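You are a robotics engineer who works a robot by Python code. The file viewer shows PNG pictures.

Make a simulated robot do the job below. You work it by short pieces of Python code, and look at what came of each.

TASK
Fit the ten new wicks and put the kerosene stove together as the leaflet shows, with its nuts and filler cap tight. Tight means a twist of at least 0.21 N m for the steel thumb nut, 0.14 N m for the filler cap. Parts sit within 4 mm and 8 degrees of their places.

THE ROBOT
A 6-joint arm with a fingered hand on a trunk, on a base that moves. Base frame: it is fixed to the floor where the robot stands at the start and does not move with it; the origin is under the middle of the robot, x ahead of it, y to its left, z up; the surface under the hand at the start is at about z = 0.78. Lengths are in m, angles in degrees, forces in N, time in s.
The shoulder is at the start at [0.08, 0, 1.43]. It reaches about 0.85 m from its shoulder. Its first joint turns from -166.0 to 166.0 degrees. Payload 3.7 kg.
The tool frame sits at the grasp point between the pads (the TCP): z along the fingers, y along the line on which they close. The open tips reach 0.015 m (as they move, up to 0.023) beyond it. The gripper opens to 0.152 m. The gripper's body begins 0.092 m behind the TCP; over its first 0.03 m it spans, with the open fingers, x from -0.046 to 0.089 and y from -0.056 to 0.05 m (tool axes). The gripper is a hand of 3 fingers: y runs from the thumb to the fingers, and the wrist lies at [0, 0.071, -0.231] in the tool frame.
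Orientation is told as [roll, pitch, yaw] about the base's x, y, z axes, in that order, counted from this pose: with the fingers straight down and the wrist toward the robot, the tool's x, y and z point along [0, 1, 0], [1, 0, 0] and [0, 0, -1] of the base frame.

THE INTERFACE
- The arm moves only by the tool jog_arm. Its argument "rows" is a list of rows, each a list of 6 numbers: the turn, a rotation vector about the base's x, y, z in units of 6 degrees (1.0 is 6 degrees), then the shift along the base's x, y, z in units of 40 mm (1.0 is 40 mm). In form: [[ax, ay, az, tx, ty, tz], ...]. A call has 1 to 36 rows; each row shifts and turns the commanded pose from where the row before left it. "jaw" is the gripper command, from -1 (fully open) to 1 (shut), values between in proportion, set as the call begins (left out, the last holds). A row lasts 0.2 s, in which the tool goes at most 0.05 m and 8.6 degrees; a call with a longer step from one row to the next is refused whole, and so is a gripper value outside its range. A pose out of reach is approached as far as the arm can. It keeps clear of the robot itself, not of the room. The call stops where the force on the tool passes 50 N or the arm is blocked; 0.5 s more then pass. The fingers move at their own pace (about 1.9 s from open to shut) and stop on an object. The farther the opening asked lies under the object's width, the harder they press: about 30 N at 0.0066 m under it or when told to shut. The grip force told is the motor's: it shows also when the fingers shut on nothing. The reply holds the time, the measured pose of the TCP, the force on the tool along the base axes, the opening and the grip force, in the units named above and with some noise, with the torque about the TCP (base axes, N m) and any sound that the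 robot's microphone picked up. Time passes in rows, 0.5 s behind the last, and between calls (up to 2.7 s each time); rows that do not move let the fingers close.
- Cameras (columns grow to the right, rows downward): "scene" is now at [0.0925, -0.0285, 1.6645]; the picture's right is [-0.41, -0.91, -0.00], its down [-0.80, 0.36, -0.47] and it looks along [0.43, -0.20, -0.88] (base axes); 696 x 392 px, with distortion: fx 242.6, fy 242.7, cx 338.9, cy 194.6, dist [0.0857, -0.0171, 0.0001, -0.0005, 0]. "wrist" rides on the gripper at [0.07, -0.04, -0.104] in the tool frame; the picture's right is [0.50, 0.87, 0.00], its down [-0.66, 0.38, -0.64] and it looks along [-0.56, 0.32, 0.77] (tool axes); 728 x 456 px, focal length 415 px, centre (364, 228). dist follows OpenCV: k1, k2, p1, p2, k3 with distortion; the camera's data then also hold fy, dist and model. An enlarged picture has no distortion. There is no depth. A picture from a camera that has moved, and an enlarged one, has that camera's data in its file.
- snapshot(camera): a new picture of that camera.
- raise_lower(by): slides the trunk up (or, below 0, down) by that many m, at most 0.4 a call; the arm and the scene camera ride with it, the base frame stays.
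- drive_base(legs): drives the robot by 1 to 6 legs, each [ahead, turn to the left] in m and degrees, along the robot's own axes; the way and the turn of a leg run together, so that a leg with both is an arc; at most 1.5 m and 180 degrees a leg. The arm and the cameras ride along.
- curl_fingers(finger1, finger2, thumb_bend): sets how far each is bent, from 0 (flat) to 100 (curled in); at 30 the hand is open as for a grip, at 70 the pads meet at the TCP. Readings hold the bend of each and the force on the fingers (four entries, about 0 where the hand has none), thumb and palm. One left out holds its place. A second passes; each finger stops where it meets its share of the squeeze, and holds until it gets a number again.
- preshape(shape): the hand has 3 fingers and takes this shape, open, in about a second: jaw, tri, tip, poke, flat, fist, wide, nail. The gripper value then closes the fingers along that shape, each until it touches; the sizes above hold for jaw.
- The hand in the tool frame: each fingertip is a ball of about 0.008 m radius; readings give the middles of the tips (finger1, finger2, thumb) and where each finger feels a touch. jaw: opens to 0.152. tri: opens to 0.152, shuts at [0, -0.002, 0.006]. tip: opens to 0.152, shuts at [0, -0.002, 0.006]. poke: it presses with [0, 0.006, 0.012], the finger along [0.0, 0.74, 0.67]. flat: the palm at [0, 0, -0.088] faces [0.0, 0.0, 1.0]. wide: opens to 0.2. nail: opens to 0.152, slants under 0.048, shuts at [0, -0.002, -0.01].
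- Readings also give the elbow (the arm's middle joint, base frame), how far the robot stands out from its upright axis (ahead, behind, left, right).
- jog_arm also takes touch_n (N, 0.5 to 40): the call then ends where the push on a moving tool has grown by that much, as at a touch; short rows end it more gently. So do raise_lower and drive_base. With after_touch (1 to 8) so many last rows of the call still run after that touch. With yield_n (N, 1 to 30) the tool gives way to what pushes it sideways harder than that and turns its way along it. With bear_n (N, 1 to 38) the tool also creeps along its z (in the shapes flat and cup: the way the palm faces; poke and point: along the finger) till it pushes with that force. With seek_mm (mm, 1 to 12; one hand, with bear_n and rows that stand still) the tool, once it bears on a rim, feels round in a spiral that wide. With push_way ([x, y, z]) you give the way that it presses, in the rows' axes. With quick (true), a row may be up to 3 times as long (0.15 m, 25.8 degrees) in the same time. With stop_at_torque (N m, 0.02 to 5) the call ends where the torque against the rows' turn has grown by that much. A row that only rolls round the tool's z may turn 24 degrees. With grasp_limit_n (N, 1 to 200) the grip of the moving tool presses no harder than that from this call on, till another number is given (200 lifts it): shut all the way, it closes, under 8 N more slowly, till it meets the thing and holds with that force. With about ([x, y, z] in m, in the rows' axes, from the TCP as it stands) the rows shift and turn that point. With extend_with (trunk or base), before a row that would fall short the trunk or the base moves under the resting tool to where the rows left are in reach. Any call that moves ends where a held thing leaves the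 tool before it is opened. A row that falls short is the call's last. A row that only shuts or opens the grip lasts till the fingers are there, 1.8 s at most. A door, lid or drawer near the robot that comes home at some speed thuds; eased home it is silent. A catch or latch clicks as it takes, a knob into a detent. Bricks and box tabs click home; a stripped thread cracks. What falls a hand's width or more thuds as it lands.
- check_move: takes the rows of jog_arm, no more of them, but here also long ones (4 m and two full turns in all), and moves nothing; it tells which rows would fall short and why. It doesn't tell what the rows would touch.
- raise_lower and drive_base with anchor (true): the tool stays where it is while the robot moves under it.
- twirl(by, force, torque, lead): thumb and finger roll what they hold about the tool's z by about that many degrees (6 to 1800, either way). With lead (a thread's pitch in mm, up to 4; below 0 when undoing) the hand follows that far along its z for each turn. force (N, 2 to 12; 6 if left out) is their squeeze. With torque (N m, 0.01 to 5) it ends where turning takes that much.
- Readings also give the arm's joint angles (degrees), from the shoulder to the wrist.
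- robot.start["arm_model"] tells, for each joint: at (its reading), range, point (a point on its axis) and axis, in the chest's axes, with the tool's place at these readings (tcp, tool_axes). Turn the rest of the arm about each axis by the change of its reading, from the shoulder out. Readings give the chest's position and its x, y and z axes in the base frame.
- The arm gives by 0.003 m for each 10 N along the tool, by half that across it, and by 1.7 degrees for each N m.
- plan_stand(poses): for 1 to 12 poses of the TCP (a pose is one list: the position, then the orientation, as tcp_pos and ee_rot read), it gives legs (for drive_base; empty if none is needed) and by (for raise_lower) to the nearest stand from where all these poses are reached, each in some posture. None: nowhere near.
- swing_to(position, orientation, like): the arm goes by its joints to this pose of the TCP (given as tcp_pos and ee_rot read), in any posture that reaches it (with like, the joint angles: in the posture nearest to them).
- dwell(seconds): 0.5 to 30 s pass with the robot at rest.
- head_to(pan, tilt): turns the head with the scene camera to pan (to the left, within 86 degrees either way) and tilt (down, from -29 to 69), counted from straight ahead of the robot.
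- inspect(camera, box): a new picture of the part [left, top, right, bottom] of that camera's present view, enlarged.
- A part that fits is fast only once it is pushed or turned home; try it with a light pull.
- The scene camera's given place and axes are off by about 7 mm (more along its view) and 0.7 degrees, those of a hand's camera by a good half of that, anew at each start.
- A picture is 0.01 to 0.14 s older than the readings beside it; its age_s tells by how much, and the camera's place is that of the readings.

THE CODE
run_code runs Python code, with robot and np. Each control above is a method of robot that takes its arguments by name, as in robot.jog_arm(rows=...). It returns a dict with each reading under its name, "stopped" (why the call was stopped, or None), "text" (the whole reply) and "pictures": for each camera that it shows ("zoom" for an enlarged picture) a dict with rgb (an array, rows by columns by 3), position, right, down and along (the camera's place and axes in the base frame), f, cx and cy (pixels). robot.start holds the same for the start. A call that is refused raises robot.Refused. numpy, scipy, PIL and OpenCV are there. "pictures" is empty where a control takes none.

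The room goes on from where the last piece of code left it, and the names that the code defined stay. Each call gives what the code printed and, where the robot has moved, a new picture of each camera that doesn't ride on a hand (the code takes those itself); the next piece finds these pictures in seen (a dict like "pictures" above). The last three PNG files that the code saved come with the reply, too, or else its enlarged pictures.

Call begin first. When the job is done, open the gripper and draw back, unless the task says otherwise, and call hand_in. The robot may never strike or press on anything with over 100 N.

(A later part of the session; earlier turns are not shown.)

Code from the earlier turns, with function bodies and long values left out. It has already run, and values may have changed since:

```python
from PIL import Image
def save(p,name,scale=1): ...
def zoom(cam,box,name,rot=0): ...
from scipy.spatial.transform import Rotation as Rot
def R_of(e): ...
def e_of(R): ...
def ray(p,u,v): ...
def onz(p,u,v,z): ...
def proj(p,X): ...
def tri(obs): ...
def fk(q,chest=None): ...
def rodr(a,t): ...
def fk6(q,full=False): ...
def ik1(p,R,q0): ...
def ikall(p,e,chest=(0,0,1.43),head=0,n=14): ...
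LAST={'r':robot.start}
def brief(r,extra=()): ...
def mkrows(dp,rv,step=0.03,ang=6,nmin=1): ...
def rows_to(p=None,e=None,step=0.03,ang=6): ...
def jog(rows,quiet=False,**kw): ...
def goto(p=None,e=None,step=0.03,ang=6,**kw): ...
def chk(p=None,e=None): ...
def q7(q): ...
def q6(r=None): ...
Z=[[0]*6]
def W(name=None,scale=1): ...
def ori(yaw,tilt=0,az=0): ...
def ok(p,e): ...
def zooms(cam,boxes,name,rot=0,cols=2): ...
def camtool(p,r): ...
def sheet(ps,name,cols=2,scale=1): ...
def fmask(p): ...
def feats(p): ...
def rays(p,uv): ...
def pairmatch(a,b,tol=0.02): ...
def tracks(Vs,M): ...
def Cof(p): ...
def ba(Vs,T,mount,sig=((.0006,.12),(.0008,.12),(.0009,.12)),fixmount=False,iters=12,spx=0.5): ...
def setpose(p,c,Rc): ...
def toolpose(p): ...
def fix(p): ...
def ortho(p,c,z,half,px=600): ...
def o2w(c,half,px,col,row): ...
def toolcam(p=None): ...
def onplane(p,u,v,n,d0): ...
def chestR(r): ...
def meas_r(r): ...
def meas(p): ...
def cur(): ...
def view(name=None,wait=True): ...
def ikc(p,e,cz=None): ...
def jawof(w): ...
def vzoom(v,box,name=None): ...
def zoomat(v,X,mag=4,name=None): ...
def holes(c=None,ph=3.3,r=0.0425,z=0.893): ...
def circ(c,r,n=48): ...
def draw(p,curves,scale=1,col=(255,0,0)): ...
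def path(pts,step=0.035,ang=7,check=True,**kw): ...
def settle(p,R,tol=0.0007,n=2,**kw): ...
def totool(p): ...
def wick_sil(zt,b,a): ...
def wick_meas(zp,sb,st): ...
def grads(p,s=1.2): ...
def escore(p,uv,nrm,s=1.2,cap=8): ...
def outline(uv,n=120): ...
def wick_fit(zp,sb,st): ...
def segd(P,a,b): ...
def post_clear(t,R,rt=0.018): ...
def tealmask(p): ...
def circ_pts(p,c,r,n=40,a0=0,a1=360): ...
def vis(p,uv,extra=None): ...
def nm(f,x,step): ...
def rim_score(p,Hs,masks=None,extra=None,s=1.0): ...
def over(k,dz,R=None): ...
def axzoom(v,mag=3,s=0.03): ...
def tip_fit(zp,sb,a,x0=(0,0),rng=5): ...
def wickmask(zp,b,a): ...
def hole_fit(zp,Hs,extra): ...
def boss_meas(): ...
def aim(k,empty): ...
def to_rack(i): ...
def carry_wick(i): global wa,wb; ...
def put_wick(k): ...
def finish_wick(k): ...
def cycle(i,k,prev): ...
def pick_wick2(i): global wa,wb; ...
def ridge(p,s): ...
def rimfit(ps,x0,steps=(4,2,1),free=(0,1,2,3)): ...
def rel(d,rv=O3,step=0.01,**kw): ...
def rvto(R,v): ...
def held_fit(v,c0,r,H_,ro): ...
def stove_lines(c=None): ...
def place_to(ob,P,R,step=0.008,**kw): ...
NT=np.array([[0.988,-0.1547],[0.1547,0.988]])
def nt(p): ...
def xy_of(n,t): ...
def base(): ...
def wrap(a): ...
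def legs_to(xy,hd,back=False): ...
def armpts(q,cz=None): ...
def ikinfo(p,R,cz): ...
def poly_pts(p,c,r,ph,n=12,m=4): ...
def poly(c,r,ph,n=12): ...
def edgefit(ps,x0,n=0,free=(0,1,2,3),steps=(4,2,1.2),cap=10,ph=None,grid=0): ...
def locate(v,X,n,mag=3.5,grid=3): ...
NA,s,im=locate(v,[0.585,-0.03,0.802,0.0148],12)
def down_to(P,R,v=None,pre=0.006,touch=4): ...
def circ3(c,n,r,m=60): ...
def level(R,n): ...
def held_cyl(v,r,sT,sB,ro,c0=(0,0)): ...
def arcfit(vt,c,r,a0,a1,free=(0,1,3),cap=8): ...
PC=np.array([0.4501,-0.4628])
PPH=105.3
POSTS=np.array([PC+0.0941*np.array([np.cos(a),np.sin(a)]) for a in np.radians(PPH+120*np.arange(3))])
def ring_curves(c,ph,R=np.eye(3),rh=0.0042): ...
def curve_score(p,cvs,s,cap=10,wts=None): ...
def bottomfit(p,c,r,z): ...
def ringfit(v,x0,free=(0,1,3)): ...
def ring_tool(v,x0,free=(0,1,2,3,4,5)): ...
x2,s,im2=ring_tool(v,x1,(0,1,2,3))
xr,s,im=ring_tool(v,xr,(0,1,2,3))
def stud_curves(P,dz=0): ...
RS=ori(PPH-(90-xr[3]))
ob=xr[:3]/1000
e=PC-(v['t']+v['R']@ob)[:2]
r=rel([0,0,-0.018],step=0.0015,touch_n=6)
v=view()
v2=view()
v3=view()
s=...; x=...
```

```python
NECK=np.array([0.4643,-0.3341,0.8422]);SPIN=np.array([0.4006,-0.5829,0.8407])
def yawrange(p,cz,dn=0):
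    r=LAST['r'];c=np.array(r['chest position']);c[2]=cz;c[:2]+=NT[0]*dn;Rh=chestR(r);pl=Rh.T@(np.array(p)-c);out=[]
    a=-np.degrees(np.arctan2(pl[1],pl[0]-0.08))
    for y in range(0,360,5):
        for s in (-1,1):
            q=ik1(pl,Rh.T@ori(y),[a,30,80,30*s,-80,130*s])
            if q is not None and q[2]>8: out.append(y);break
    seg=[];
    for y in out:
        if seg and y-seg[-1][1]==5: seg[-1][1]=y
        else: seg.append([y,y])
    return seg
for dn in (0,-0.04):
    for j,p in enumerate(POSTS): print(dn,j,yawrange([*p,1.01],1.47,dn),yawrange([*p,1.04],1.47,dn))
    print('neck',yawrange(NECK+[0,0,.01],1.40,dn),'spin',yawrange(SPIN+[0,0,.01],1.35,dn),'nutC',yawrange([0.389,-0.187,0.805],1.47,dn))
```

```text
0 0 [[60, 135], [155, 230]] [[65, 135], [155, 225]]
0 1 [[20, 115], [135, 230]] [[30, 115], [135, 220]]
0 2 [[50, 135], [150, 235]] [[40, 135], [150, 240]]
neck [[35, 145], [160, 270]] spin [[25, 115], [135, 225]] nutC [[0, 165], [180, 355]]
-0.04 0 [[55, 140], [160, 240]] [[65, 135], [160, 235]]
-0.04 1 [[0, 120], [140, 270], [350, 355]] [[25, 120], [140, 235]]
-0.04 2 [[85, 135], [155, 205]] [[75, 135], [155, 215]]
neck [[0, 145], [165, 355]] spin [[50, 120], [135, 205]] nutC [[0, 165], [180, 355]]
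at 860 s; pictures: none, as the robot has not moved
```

```python
def trunk_to(z,**kw):
    d=z-LAST['r']['chest position'][2]
    if abs(d)>0.004: LAST['r']=robot.raise_lower(by=float(d),**kw)
def pick_small(X,yaw0,n=12,zt=0.8053,w=0.044,force=10):
    v=view();x,s,im=locate(v,X,n,grid=5);print('found',x,round(s,2));assert s>0.6
    yaw=yaw0
    if n: yaw=yaw0+((x[4]+15-yaw0+15)%30-15)
    R=ori(yaw)
    path([([*x[:2],0.83],R)],step=0.01,ang=4,quiet=True)
    v=view();x,s,im=locate(v,x,n,grid=2);print('found',x,round(s,2),'yaw',yaw)
    r=down_to([*x[:2],zt],R,v,touch=3);assert not r['stopped']
    r=jog(Z*4,jaw=1,grasp_limit_n=force,quiet=True);vg=view(wait=False);print('grip',vg['t'],r['gripper_width'],r['finger forces'],r.get('touch'))
    rel([0,0,0.03],step=0.008,quiet=True);v=view();assert min(np.array(LAST['r']['finger forces'])[[0,1,4]])>3
    return vg,v,im,yaw
def nut_tool(v,x0,r=0.0148,n=12,mag=3.2):
    z=totool(axzoom(v,mag,0.004));x=np.array(x0,float)
    def cvs(xx):
        R=Rot.from_rotvec(np.radians([xx[4],xx[5],0])).as_matrix();c=xx[:3]/1000
        P=poly([0,0,0],r,xx[3],n);P=np.vstack([P[i]+(P[i+1]-P[i])*t for i in range(n) for t in (0,.25,.5,.75)]+[P[:1]])
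        return [c+P@R.T]
    def f(y,s,free):
        xx=x.copy();xx[free]=y;return -curve_score(z,cvs(xx),s)
    x[3]=min((f([a],3,[3]),a) for a in range(0,30,3))[1]
    for s in (3,1.5): fr=[0,1,3];x[fr]=nm(lambda y:f(y,s,fr),x[fr],[.5,.5,3])
    s0=-f(x[fr],1.5,fr);xa=x.copy();fr=[0,1,2,3,4,5];xa[fr]=nm(lambda y:f(y,1.5,fr),x[fr],[.3,.3,.5,1,1,1])
    print('in tool',x[:4],round(s0,2),'free fit',xa)
    return x,draw(z,cvs(x)+[circ(x[:3]/1000,0.004)])
LAST['r']=robot.preshape(shape='tip')
path([([0.48,-0.38,1.07],ori(118)),([0.55,-0.15,1.03],ori(138)),([*NA[:2],0.97],ori(145))],jaw=jawof(0.044),quiet=True)
trunk_to(1.35)
path([([*NA[:2],0.845],ori(145))],quiet=True)
vg,v,im,yaw=pick_small(NA,145)
xn,im2=nut_tool(v,[0,0,(vg['t'][2]-0.802)*1000,0,0,0]);sheet([im,im2],'a.png')
```

```text
found [ 0.5866 -0.0306  0.802   0.0148 10.0509] 0.9
found [ 0.586  -0.0309  0.802   0.0148 11.347 ] 0.93 yaw 145.05086155292432
grip [ 0.5869 -0.0318  0.8037] 0.0257 [6.3, 6.4, 0.1, 0.0, 5.9, 0.0] [[0.0128, 0.0086, 0.0067], [-0.0133, 0.0055, 0.0063], [-0.0019, -0.0138, 0.0065]]
in tool [-0.0964 -0.0327  1.6676 15.9586] 0.59 free fit [-0.0968 -0.0303  1.6336 15.8863 -0.2569 -0.207 ]
at 876 s; pictures: scene, a.png
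```

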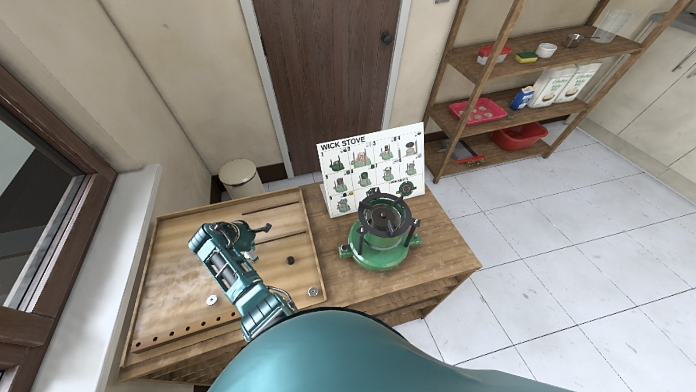

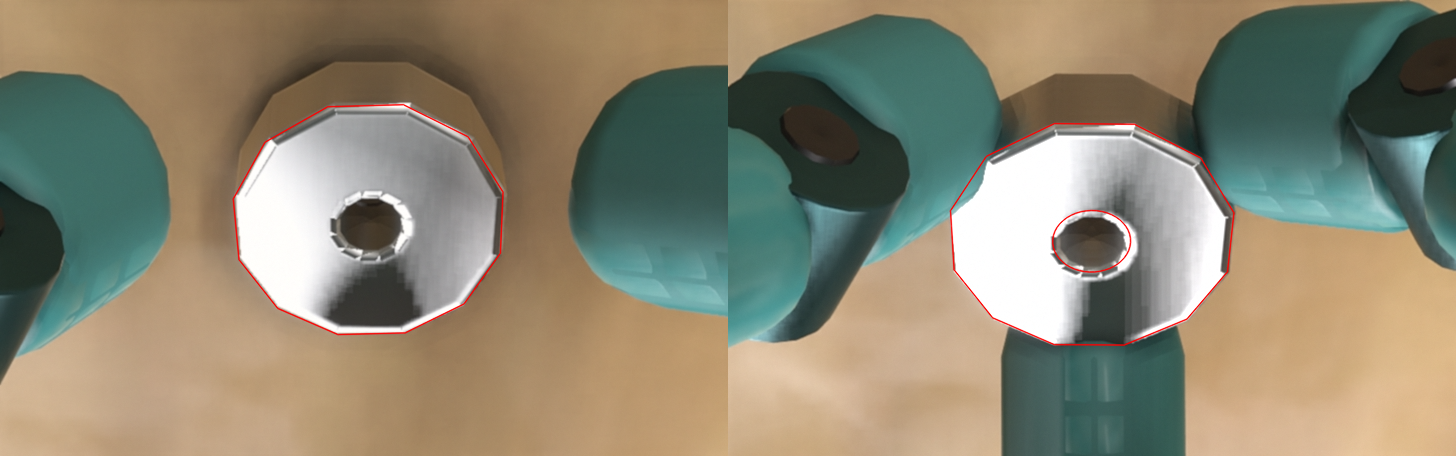

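```python
def stud_fit(v,j,mag=5):
    P=POSTS[j];z=zoomat(v,[*P,0.997],mag)
    def sil(x):
        c=P+np.array(x)/1000
        return proj(z,np.vstack([circ([*c,1.0034],0.002),circ([*c,1.0019],0.003),circ([*c,0.989],0.003)]))
    def f(x,s):
        U,N=outline(sil(x),100);k=vis(z,U)&(U[:,1]>U[:,1].min()+0.3*np.ptp(U[:,1]))
        U2,N2=circ_pts(z,[*(P+np.array(x)/1000),1.0034],0.002,24);k2=vis(z,U2)
        return -(2*escore(z,U[k],N[k],s,15)+(escore(z,U2[k2],N2[k2],s,15) if k2.sum()>3 else 0))/3
    g=np.arange(-2,2.01,.5);c=min((f((a,b),3),a,b) for a in g for b in g);x=nm(lambda x:f(x,1.8),c[1:],.3)
    c=P+x/1000;print('stud off',x,round(-f(x,1.8),2))
    return c,draw(z,[circ([*c,1.0034],0.002),circ([*c,0.989],0.003)])
def to_post(j,R,zt=1.055):
    trunk_to(1.47)
    p=cur()[0]
    path([([*p[:2],1.0],None),([0.52,-0.20,1.06],ori(130)),([*POSTS[j],1.065],R),([*POSTS[j],zt],R)],quiet=True,step=0.03)
RN_=ori(125)
to_post(0,RN_)
v=view();xn,im2=nut_tool(v,xn);c,im=stud_fit(v,0);sheet([im,im2,v],'a.png')
```

```text
in tool [-0.3634  0.0259  1.6676 16.5721] 0.58 free fit [-0.3375  0.0034  1.5711 15.6084  0.0486  0.7143]
stud off [0.2162 0.4203] 0.89
at 882 s; pictures: scene, a.png
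```

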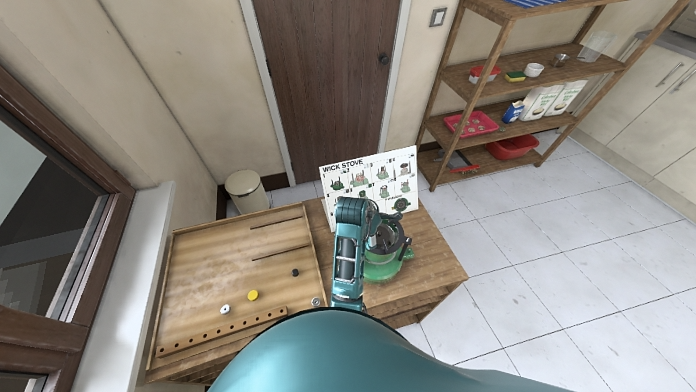

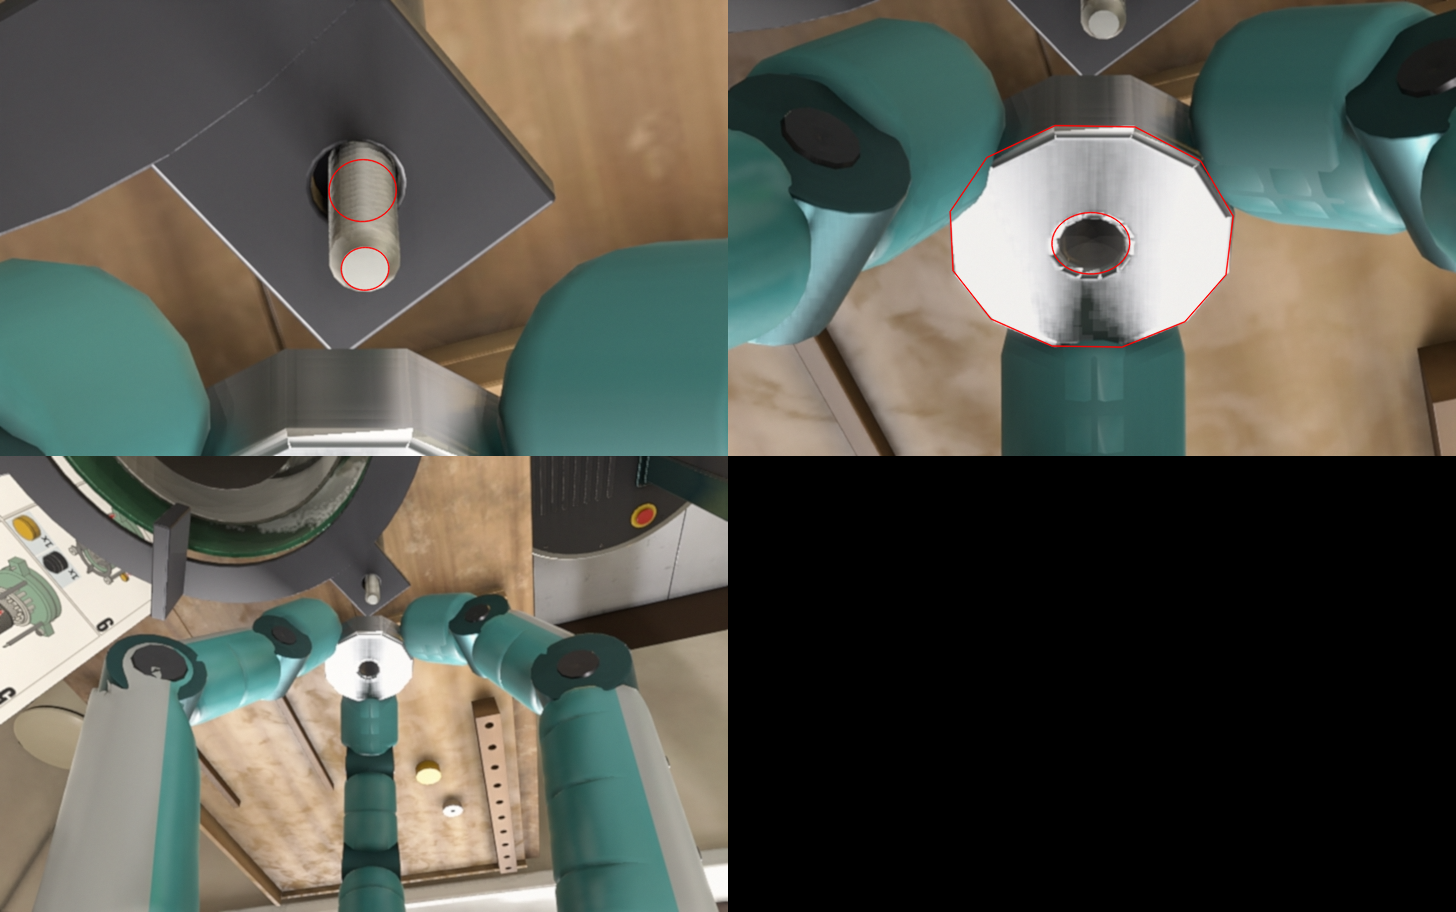

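```python
def seat_on(P,ztop,R,ob,depth=0.012,touch=2.5):
    r=place_to(ob,[*P,ztop+0.006],R,step=0.005,touch_n=3,quiet=True);assert not r['stopped']
    r=place_to(ob,[*P,ztop+0.003],R,step=0.002,touch_n=3,quiet=True);assert not r['stopped']
    v=view();e=np.array(P)-(v['t']+v['R']@ob)[:2];print('pre',(v['t']+v['R']@ob),e_of(v['R']))
    if np.linalg.norm(e)>0.0005: rel([*(e*0.8),0],quiet=True)
    r=rel([0,0,-0.003-depth],step=0.001,touch_n=touch,quiet=True)
    v=view();b=v['t']+v['R']@ob;print('seat',b,'depth mm',(ztop-b[2])*1000,LAST['r']['mean force'],LAST['r']['torque']);return v
obn=np.array([xn[0],xn[1],xn[2]+16])/1000
Pj=(c+POSTS[0])/2
v=seat_on(Pj,1.0034,RN_,obn)
x_,im=nut_tool(v,xn);sheet([im],'a.png')
```

```text
pre [ 0.4253 -0.3713  1.0062] [  0.0075  -0.3315 124.919 ]
seat [ 0.4253 -0.3718  0.9924] depth mm 10.957354659002716 [-0.55, -0.52, -0.79] [-0.01, -0.01, -0.01]
in tool [-0.1818 -0.0483  1.6676 17.2148] 0.56 free fit [ 0.0847 -0.0401  1.266  16.6609  0.5485 -0.8528]
at 891 s; pictures: scene, a.png
```

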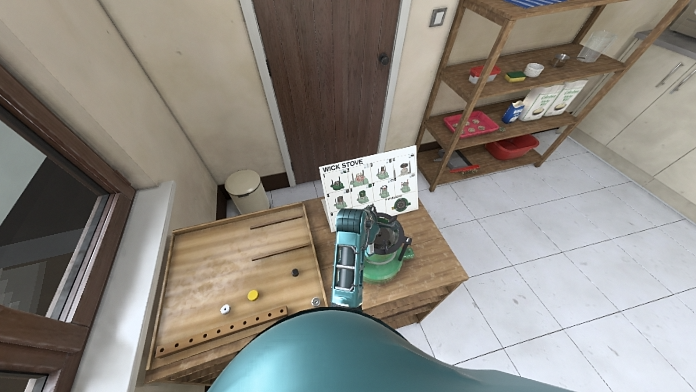

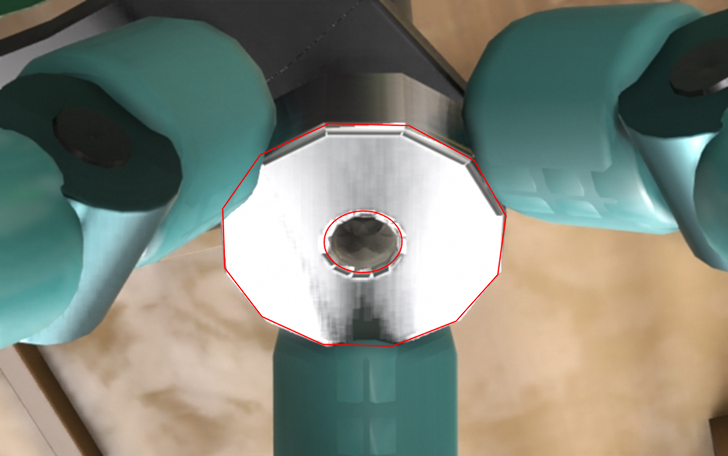

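```python
r=rel([0,0,-0.006],step=0.0007,touch_n=2.5)
v=view();print(v['t']+v['R']@obn,LAST['r']['mean force'],LAST['r']['torque']);print(LAST['r']['text'])
x_,im=nut_tool(v,xn)
S=robot.snapshot(camera='scene')['pictures']['scene'];u,w=proj(S,[*POSTS[0],1.0])[0]
sheet([im],'a.png')
```

```text
t=892.1 pos=[ 0.4244 -0.3717  1.0082] rot=[0.0, -0.3, 124.9] F=[-0.1, -0.5, 0.3] T=[0.01, 0.01, 0.0] w=0.026 g=10.2 q=[21.1, 8.8, 0.0, 112.5, -15.6, -84.6, -159.0] stop=stopped in row 5: the force on the tool changed by as much as was asked; the commanded pose now lies on the row's line, as far along as the tool got
[ 0.4249 -0.3717  0.9904] [-0.85, -1.04, 0.17] [-0.02, 0.03, -0.01]
time: 892.6
tcp_pos: [0.4244, -0.3716, 1.0082]
ee_rot: [0.0, -0.3, 124.9]
contact_force: [-0.8, -1.9, -0.5]
mean force: [-0.85, -1.04, 0.17]
torque: [-0.02, 0.03, -0.01]
gripper_width: 0.0261
grasp_force: 10.5
shape: tip
bend: [64.0, 64.0, 63.0]
finger forces: [8.4, 9.0, 0.0, 0.1, 9.8, 0.1]
fingertips: [[0.0178, 0.0095, 0.0062], [-0.017, 0.0099, 0.0054], [0.0, -0.0201, 0.0048]]
touch: [[0.013, 0.007, 0.0061], [-0.0128, 0.0063, 0.0066], [-0.0009, -0.0139, 0.0059]]
joint angles: [21.0, 8.7, 0.0, 112.6, -15.7, -84.6, -158.9]
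elbow: [0.1779, -0.1923, 1.1346]
trunk travel left (down, up): [-0.826, 0.014]
robot x, y, heading: [0.0206, -0.1355, -9.2]
stands out: [0.488, 0.268, 0.304, 0.304]
chest position: [0.0231, -0.1374, 1.4652]
chest axes: [[0.9871, -0.1603, 0.0001], [0.1603, 0.9871, 0.0005], [-0.0002, -0.0004, 1.0]]
head pan, tilt: [-14.9, 52.0]
in tool [-0.3949  0.1183  1.6676 13.1122] 0.58 free fit [-0.3943  0.12    1.6628 13.0981 -0.0407 -0.0136]
at 893 s; pictures: scene, a.png
```

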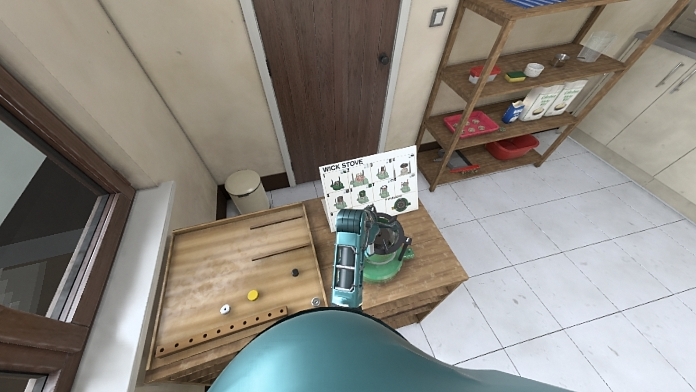

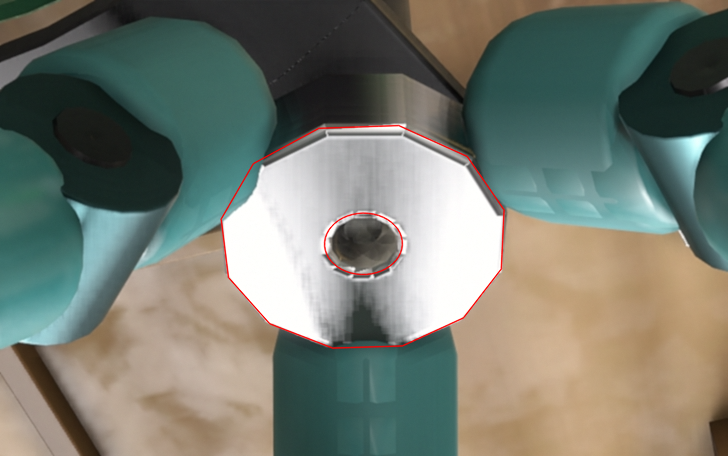

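```python
r=robot.twirl(by=90,force=8,torque=0.1,lead=1.0);LAST['r']=r;print(r['text'])
v=view();print(v['t'],e_of(v['R']));z=axzoom(v,3.2,0.004);save(z,'a.png')
```

```text
time: 911.6
tcp_pos: [0.4257, -0.3723, 1.0077]
ee_rot: [0.4, -0.2, 95.0]
contact_force: [0.0, -0.1, 0.8]
mean force: [-0.5, -0.43, 0.2]
torque: [0.01, -0.04, 0.03]
gripper_width: 0.0339
grasp_force: 0.1
shape: tip
bend: [60.0, 61.0, 61.0]
finger forces: [0.0, 0.0, 0.0, 0.0, 0.1, 0.0]
fingertips: [[0.0226, 0.0137, 0.0072], [-0.0221, 0.013, 0.0056], [0.0004, -0.0263, 0.006]]
joint angles: [16.4, 12.7, 0.0, 106.8, -33.8, -95.7, -131.5]
elbow: [0.1974, -0.1987, 1.1406]
trunk travel left (down, up): [-0.826, 0.014]
robot x, y, heading: [0.0206, -0.1355, -9.2]
stands out: [0.491, 0.268, 0.304, 0.304]
chest position: [0.0229, -0.1374, 1.4661]
chest axes: [[0.9871, -0.1602, 0.0], [0.1602, 0.9871, 0.0], [0.0, 0.0, 1.0]]
head pan, tilt: [-14.9, 52.0]
fingers rolled: 90.0
strokes: 3
[ 0.4258 -0.3724  1.0081] [ 0.4049 -0.2201 95.0048]
at 912 s; pictures: scene, a.png
```

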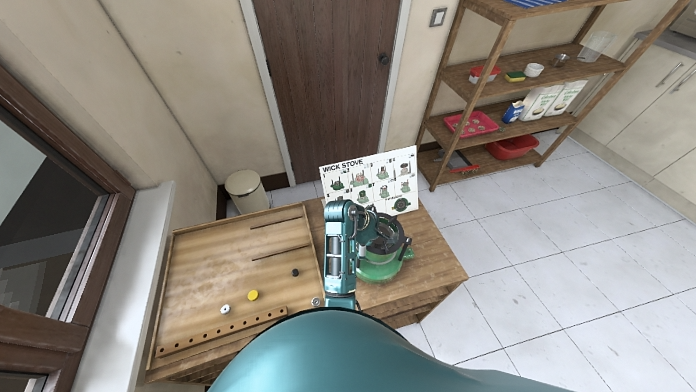

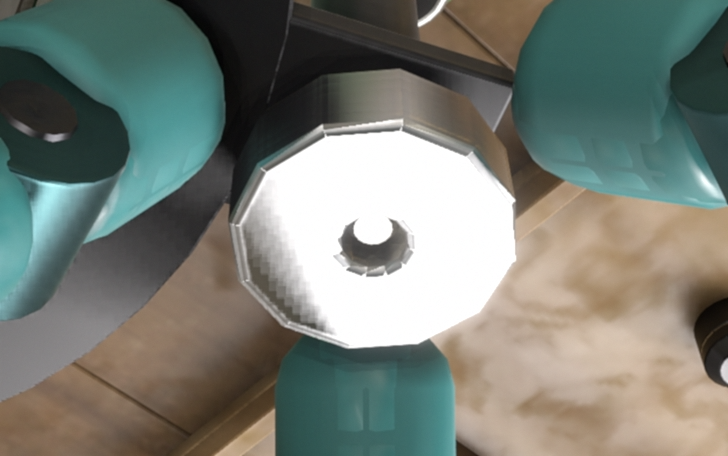

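```python
def nut_state(v,P,z0=1.005,r=0.0148,n=12):
    z=axzoom(v,3.2,0.004);x,s=edgefit([z],[*P,z0,r],n,free=(0,1),grid=2,steps=(3,1.5))
    # height from the shift along the view, with the axis fixed
    c=z['position'];X=np.r_[x[:2],z0];d=X-c;h=d[:2]/np.linalg.norm(d[:2]);t=((np.array(P)-c[:2])@h)/(d[:2]@h)
    print('nut top z',round((c+t*d)[2],4),'phase',round(x[4]%30,1),'xy',x[:2],round(s,2))
    return x,draw(z,[poly(x[:3],x[3],x[4])])
x,im0=nut_state(v,POSTS[0])
path([([*Pj,1.0085],ori(120))],quiet=True,ang=5)
r=robot.twirl(by=720,force=8,torque=0.1,lead=1.0);LAST['r']=r;print(r['text'][-260:],r['stopped']);brief(r)
v=view();x,im=nut_state(v,POSTS[0]);sheet([im0,im],'a.png')
```

```text
nut top z 1.0076 phase 29.1 xy [ 0.4264 -0.3702] 0.8
, y, heading: [0.0205, -0.1355, -9.2]
stands out: [0.498, 0.268, 0.304, 0.304]
chest position: [0.0229, -0.1374, 1.4661]
chest axes: [[0.9871, -0.1603, 0.0], [0.1603, 0.9871, 0.0], [0.0, 0.0, 1.0]]
head pan, tilt: [-14.9, 52.0]
fingers rolled: 280.0
strokes: 9 None
t=973.9 pos=[ 0.4252 -0.3713  1.0049] rot=[-1.4, 0.7, 79.7] F=[0.4, 0.2, -0.2] T=[0.02, -0.01, 0.02] w=0.0339 g=0.0 q=[15.0, 13.8, 0.0, 104.4, -39.9, -101.7, -117.7] stop=None
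nut top z 1.0056 phase 1.1 xy [ 0.4256 -0.3713] 0.73
at 974 s; pictures: scene, a.png
```

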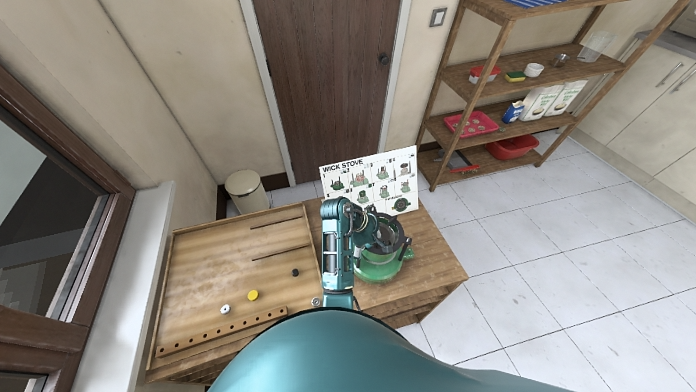

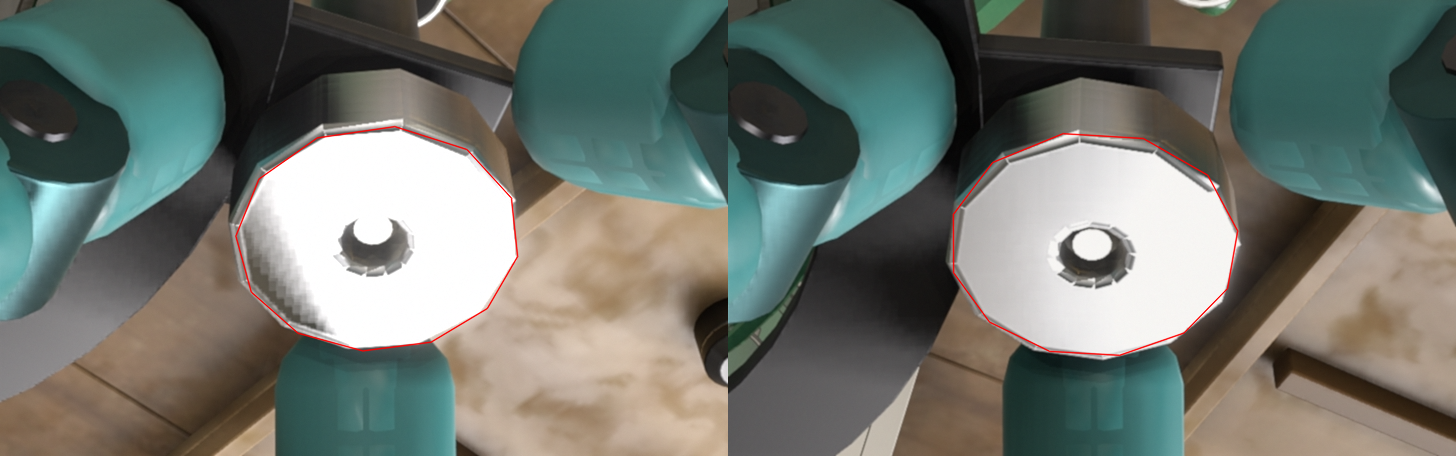

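```python
def tq(n=4):
    T=[];F=[]
    for i in range(n):
        r=robot.dwell(seconds=0.5);LAST['r']=r;T.append(r['torque']);F.append(r['mean force'])
    return np.mean(T,0),np.mean(F,0)
def regrip(P,zt,yaw,w,force):
    jog(Z*2,jaw=jawof(w),quiet=True)
    p,Rc=cur();R=ori(yaw)
    path([([*P,zt+0.001],R)],quiet=True,ang=8,check=False)
    for i in range(2):
        v=view();d=np.r_[P,zt]-v['t'];rv=rvto(R,v)
        if np.linalg.norm(d)<0.0007 and np.linalg.norm(rv)<0.005: break
        jog(mkrows(d,rv,0.003,1),quiet=True)
    r=jog(Z*3,jaw=1,grasp_limit_n=force,quiet=True);return r
def turn(deg,limit,rate=3,lead=0.001):
    n=int(np.ceil(abs(deg)/rate));y0=e_of(cur()[1])[2]
    rows=[[0,0,-deg/n/6,0,0,-lead*deg/360/n/0.04]]*n
    r=None
    for i in range(0,n,36):
        r=robot.jog_arm(rows=rows[i:i+36],stop_at_torque=limit);LAST['r']=r
        if r['stopped']: break
    st=r['stopped'];snd=[l for l in r['text'].split('\n') if 'sound' in l or 'heard' in l]
    T,F=tq(2);y1=e_of(cur()[1])[2]
    print(f"turned {wrap(y0-y1):.1f} Tz={T[2]:.3f} T={T[:2]} F={F} z={cur()[0][2]:.4f} w={LAST['r']['gripper_width']} stop={bool(st)} {snd}")
    return st,wrap(y0-y1),T[2]
Pj=np.array([0.4253,-0.3719])
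tot=0
for i in range(8):
    r=regrip(Pj,1.0078,126,0.036,10)
    st,a,T=turn(60,0.12);tot+=a
    if st: print(st);break
jog(Z*2,jaw=jawof(0.036),quiet=True)
v=view();x,im=nut_state(v,POSTS[0]);sheet([im],'a.png');print(tot)
```

```text
turned 59.7 Tz=0.025 T=[-0.035  0.01 ] F=[-0.2    0.345  0.02 ] z=1.0086 w=0.0242 stop=False []
turned 60.2 Tz=0.055 T=[0. 0.] F=[0.675 0.305 0.015] z=1.0069 w=0.0258 stop=False []
turned 59.8 Tz=0.045 T=[0.025 0.   ] F=[-0.985 -2.65   0.06 ] z=1.0069 w=0.0261 stop=False []
turned 60.2 Tz=0.030 T=[0.05  0.005] F=[-2.675  1.745 -0.13 ] z=1.0073 w=0.0254 stop=False []
turned 60.0 Tz=-0.025 T=[-0.035  0.02 ] F=[-1.37 -1.92 -0.14] z=1.0077 w=0.025 stop=False []
turned 60.1 Tz=0.030 T=[-0.025 -0.01 ] F=[-0.925 -1.575  0.185] z=1.0071 w=0.0257 stop=False []
turned 59.9 Tz=0.030 T=[-0.025 -0.015] F=[ 2.23  -0.325  0.725] z=1.0077 w=0.0241 stop=False []
turned 60.0 Tz=0.030 T=[-0.01 -0.01] F=[-0.08   0.13   0.295] z=1.0072 w=0.0244 stop=False []
nut top z 1.0045 phase 5.8 xy [ 0.4249 -0.3725] 0.86
479.7713581873141
at 1075 s; pictures: scene, a.png
```

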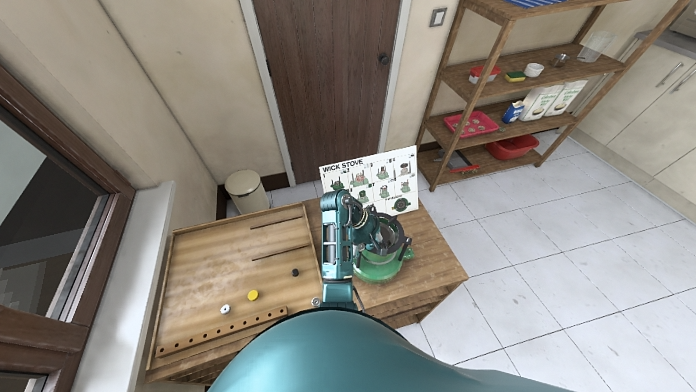

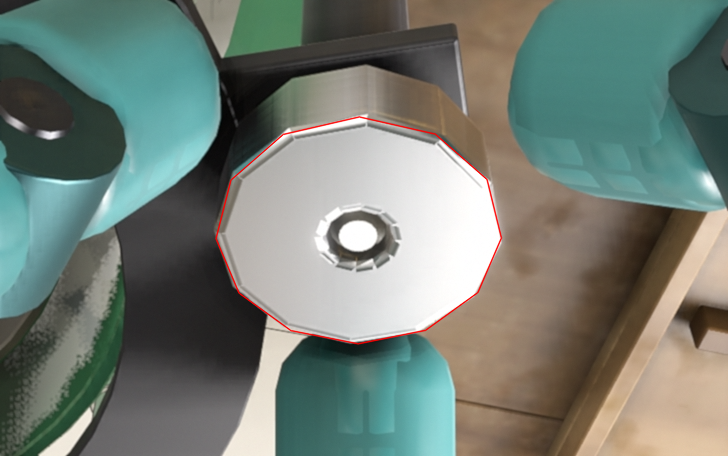

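```python
for i in range(8):
    r=regrip(Pj,1.0066,126,0.036,12)
    st,a,T=turn(60,0.12);tot+=a
    if st: print(st);break
v=view();x,im=nut_state(v,POSTS[0]);sheet([im],'a.png');print(tot)
```

```text
turned 59.8 Tz=0.035 T=[0.   0.03] F=[-2.105  1.075 -2.535] z=1.0066 w=0.0231 stop=False []
turned 60.2 Tz=0.035 T=[-0.025  0.025] F=[ 2.815 -0.91   0.21 ] z=1.0070 w=0.0225 stop=False []
turned 59.7 Tz=0.025 T=[0.005 0.015] F=[-2.26   1.015 -0.225] z=1.0066 w=0.0248 stop=False []
turned 60.2 Tz=0.045 T=[-0.015  0.03 ] F=[ 1.03  -3.005 -0.18 ] z=1.0053 w=0.025 stop=False []
turned 59.7 Tz=0.015 T=[ 0.    -0.025] F=[ 2.29  -1.045  0.265] z=1.0047 w=0.0238 stop=False []
turned 60.0 Tz=0.030 T=[-0.025  0.01 ] F=[-0.73  -1.29   0.225] z=1.0064 w=0.0221 stop=False []
turned 59.7 Tz=0.005 T=[0.01  0.025] F=[-0.455  0.575  0.485] z=1.0048 w=0.0247 stop=False []
turned 59.7 Tz=0.035 T=[ 0.015 -0.015] F=[ 0.195 -0.14   0.15 ] z=1.0057 w=0.0248 stop=False []
nut top z 1.0023 phase 9.9 xy [ 0.4231 -0.3715] 0.72
958.7701106725533
at 1173 s; pictures: scene, a.png
```

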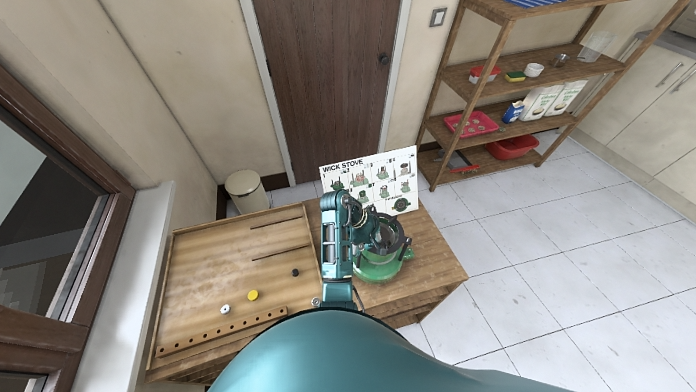

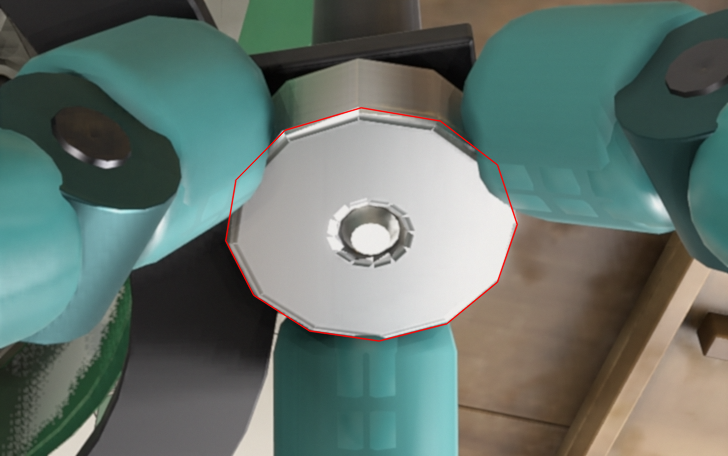

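```python
for i in range(5):
    r=regrip(Pj,1.0058,126,0.036,12)
    st,a,T=turn(60,0.12,lead=0);tot+=a
    if st: print(st);break
v=view();x,im=nut_state(v,POSTS[0],1.002);sheet([im],'a.png');print(tot,LAST['r'].get('touch'))
```

```text
turned 59.9 Tz=0.050 T=[0.015 0.01 ] F=[ 0.245  2.49  -0.155] z=1.0052 w=0.0229 stop=False []
turned 60.1 Tz=0.045 T=[-0.035  0.035] F=[-0.875 -2.005  0.265] z=1.0062 w=0.0238 stop=False []
turned 60.3 Tz=0.065 T=[-0.065 -0.02 ] F=[ 1.175 -3.39  -0.115] z=1.0064 w=0.0234 stop=False []
turned 33.6 Tz=0.070 T=[-0.01  0.02] F=[-1.02   0.865  0.245] z=1.0049 w=0.0247 stop=True []
stopped in row 12: the torque grew by the amount asked; the commanded pose is now the measured one
nut top z 1.0023 phase 14.6 xy [ 0.4255 -0.3719] 0.68
1172.686206849714 [[0.0131, 0.0058, 0.0069], [-0.0135, 0.0062, 0.0064], [0.0002, -0.0148, 0.0057]]
at 1223 s; pictures: scene, a.png
```

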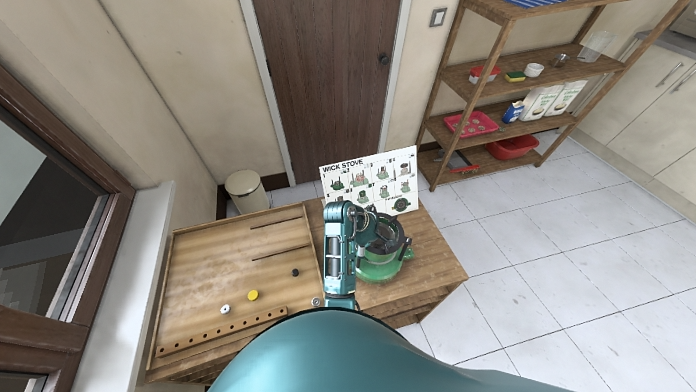

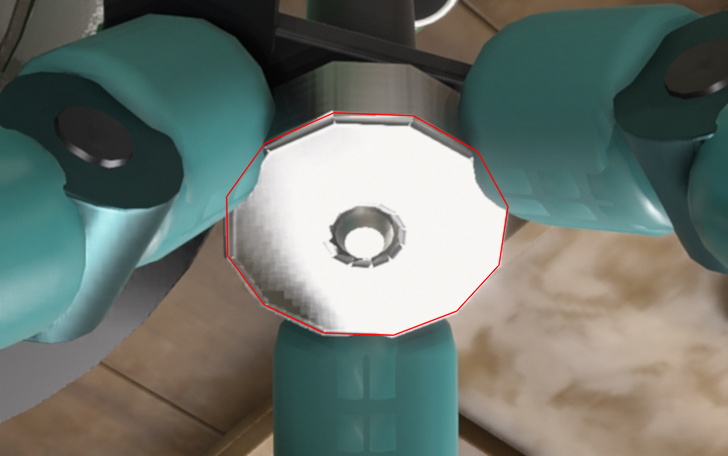

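```python
def tighten(target,force,maxdeg=36,step=2):
    r=jog(Z*3,jaw=1,grasp_limit_n=force,quiet=True);print('grip',r['finger forces'],r['gripper_width'])
    y0=e_of(cur()[1])[2];log=[]
    for i in range(int(maxdeg/step)):
        r=robot.jog_arm(rows=[[0,0,-step/6/2,0,0,0]]*2);LAST['r']=r
        txt=[l for l in r['text'].split('\n') if l.split(':')[0] not in KEYS]
        T,F=tq(3);log.append((round(float(wrap(y0-e_of(cur()[1])[2])),1),round(float(T[2]),3)))
        if txt: print(txt)
        if T[2]>=target: break
    print(log,'F',F,LAST['r']['finger forces']);return T[2]
KEYS={l.split(':')[0] for l in LAST['r']['text'].split('\n')}|{'touch','joints allow a turn about the tool\'s z of','mean force'}
T=tighten(0.29,22,maxdeg=24)
v=view();x,im=nut_state(v,POSTS[0],1.002);sheet([im],'a.png');print(tq(6))
```

```text
grip [18.5, 19.3, 0.1, 0.0, 22.1, 0.1] 0.0247
[(2.0, 0.14), (3.8, 0.133), (6.2, 0.153), (7.9, 0.14), (10.0, 0.167), (11.9, 0.18), (13.9, 0.197), (15.8, 0.183), (18.0, 0.193), (19.9, 0.18), (22.1, 0.197), (23.8, 0.207)] F [ 1.88   -2.9733  0.14  ] [17.4, 18.1, 0.1, 0.1, 22.3, 0.1]
nut top z 1.0025 phase 23.8 xy [ 0.4256 -0.3718] 0.68
(array([-0.01  ,  0.0017,  0.1933]), array([ 1.71  , -2.77  ,  0.0417]))
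at 1257 s; pictures: scene, a.png
```

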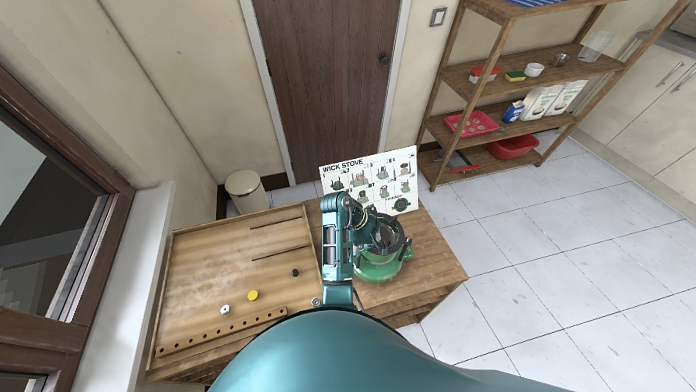

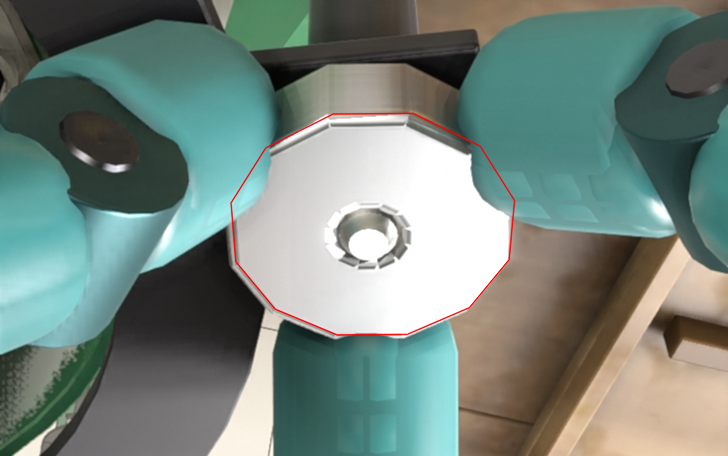

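```python
regrip(Pj,1.0056,128.5,0.036,22)
T=tighten(0.30,22,maxdeg=56,step=4)
v=view();x,im=nut_state(v,POSTS[0],1.002);print(tq(6))
jog(Z*2,jaw=jawof(0.04),quiet=True);rel([0,0,0.04],step=0.012,quiet=True)
v=view();sheet([im,draw(v,ring_curves([0.4502,-0.4620,0.988],105.1))],'a.png')
```

```text
grip [13.9, 14.4, 0.0, 0.0, 15.9, 0.0] 0.0243
[(3.9, 0.12), (7.8, 0.197), (11.7, 0.187), (15.5, 0.233), (19.7, 0.233), (23.5, 0.233), (27.5, 0.27), (31.6, 0.277), (35.6, 0.293), (39.3, 0.34)] F [ 1.65  2.31 -0.06] [15.3, 19.8, 0.0, 0.1, 21.8, 0.0]
nut top z 1.0021 phase 22.2 xy [ 0.4253 -0.372 ] 0.68
(array([-0.0117, -0.0067,  0.2867]), array([ 1.6967,  1.9767, -0.155 ]))
at 1296 s; pictures: scene, a.png
```

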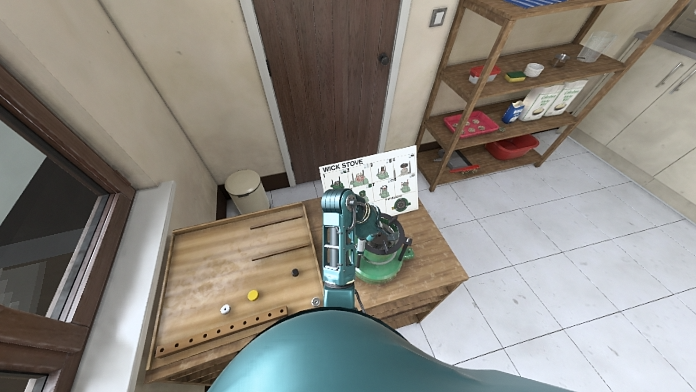

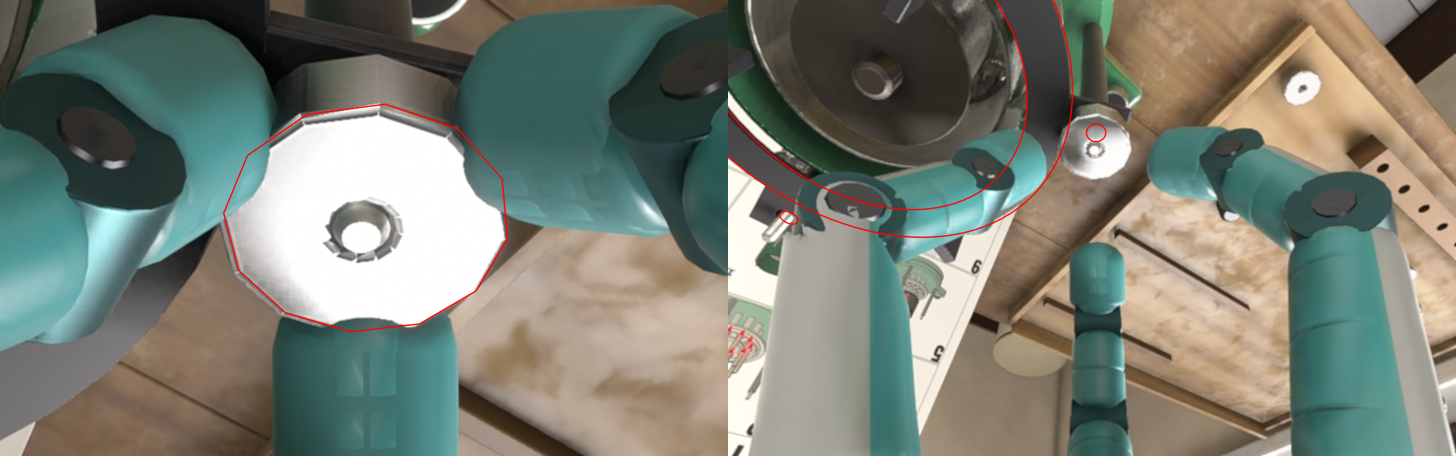

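```python
NB=np.array([0.5033,0.1041,0.802,0.0148])
path([([*POSTS[0],1.06],ori(110)),([0.50,-0.15,1.03],ori(138)),([*NB[:2],0.95],ori(168))],jaw=jawof(0.044),quiet=True)
trunk_to(1.37)
path([([*NB[:2],0.845],ori(168))],quiet=True)
vg,v,im,yaw=pick_small(NB,168,zt=0.8058)
xn,im2=nut_tool(v,[0,0,(vg['t'][2]-0.802)*1000,0,0,0])
RN_=ori(105)
trunk_to(1.47);p=cur()[0]
path([([*p[:2],1.0],None),([0.52,-0.20,1.06],ori(130)),([0.44,-0.42,1.07],ori(112)),([*POSTS[1],1.065],RN_),([*POSTS[1],1.055],RN_)],quiet=True,step=0.03)
v=view();xn,im3=nut_tool(v,xn);c,im4=stud_fit(v,1);sheet([im,im2,im3,im4],'a.png')
```

```text
found [ 0.502   0.1037  0.802   0.0148 14.9865] 0.92
found [ 0.5021  0.1031  0.802   0.0148 13.0645] 0.87 yaw 179.98653805845296
grip [0.5026 0.1011 0.8057] 0.0256 [5.5, 6.5, 0.1, 0.1, 5.8, 0.0] [[0.0098, 0.0067, 0.0056], [-0.0137, 0.0079, 0.0065], [-0.0026, -0.0149, 0.0055]]
in tool [-1.414   1.1993  3.7218 13.295 ] 0.5 free fit [-3.254   2.2573  6.5425 11.4148 -2.4551 -1.6985]
in tool [-1.5821  1.2383  3.7218 10.5211] 0.51 free fit [-2.3843  1.5752  4.6612  9.5426 -1.0395  0.678 ]
stud off [0.7124 0.4658] 0.82
at 1320 s; pictures: scene, a.png
```

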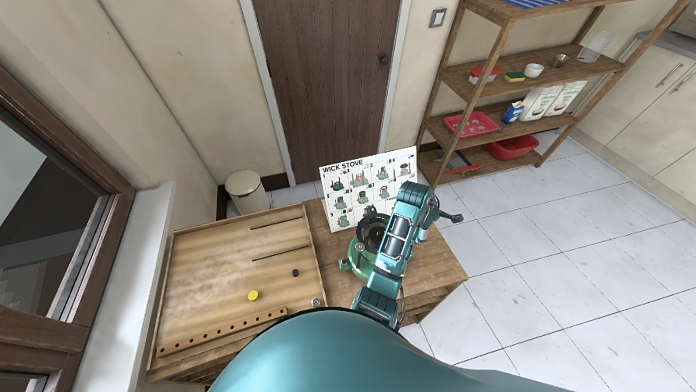

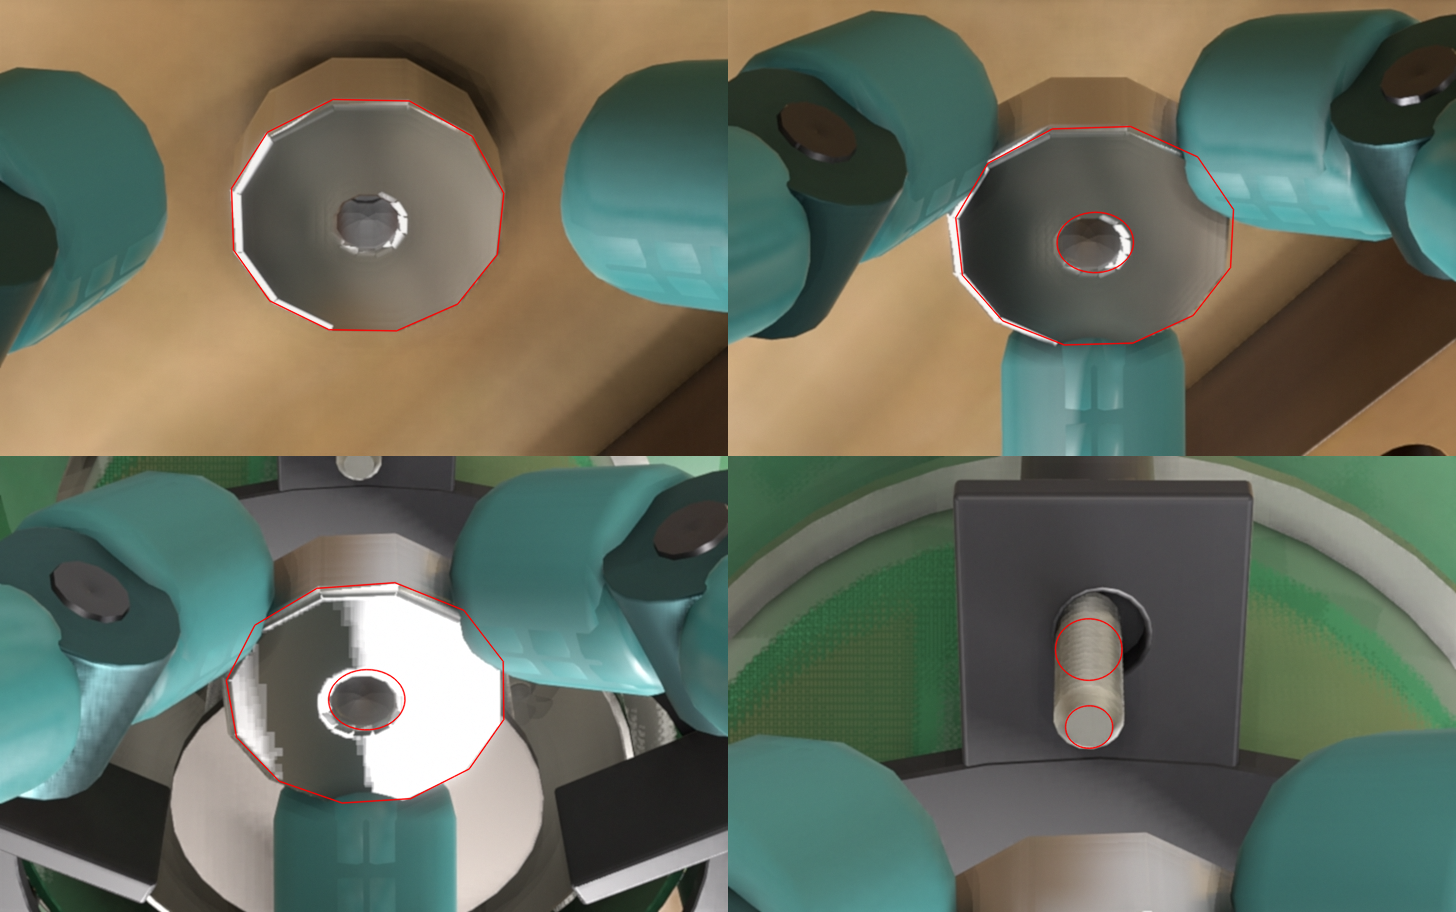

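```python
def hole_in_tool(v,u,w,s):
    z=totool(axzoom(v,3.2,0.004));return onplane(z,u,w,np.array([0,0,1.]),s)
h=hole_in_tool(v,359,248.5,(xn[2]-0.5)/1000);print(h*1000)
obn=np.array([h[0],h[1],xn[2]/1000+0.016])
Pj=(c+POSTS[1])/2
v=seat_on(Pj,1.0034,RN_,obn,depth=0.016)
x_,im=nut_tool(v,xn);sheet([im],'a.png')
```

```text
[-2.1348  0.6086  3.2218]
pre [ 0.385  -0.53    1.0067] [  0.0087  -0.2084 105.0876]
t=1328.9 pos=[ 0.3821 -0.5305  1.009 ] rot=[0.0, -0.3, 105.1] F=[0.5, 0.4, 0.9] T=[0.03, -0.02, -0.02] w=0.0263 g=8.7 q=[40.8, 21.2, 0.0, 93.4, -16.0, -78.0, -157.0] stop=stopped in row 19: the force on the tool changed by as much as was asked; the commanded pose now lies on the row's line, as far along as the tool got
seat [ 0.3841 -0.529   0.99  ] depth mm 13.441815578104865 [-0.17, -0.11, 1.03] [0.02, -0.02, -0.01]
in tool [-1.5694  1.4749  3.7218  8.2285] 0.52 free fit [-1.5463  1.4962  3.7531  7.8754 -0.0988  0.6027]
at 1329 s; pictures: scene, a.png
```

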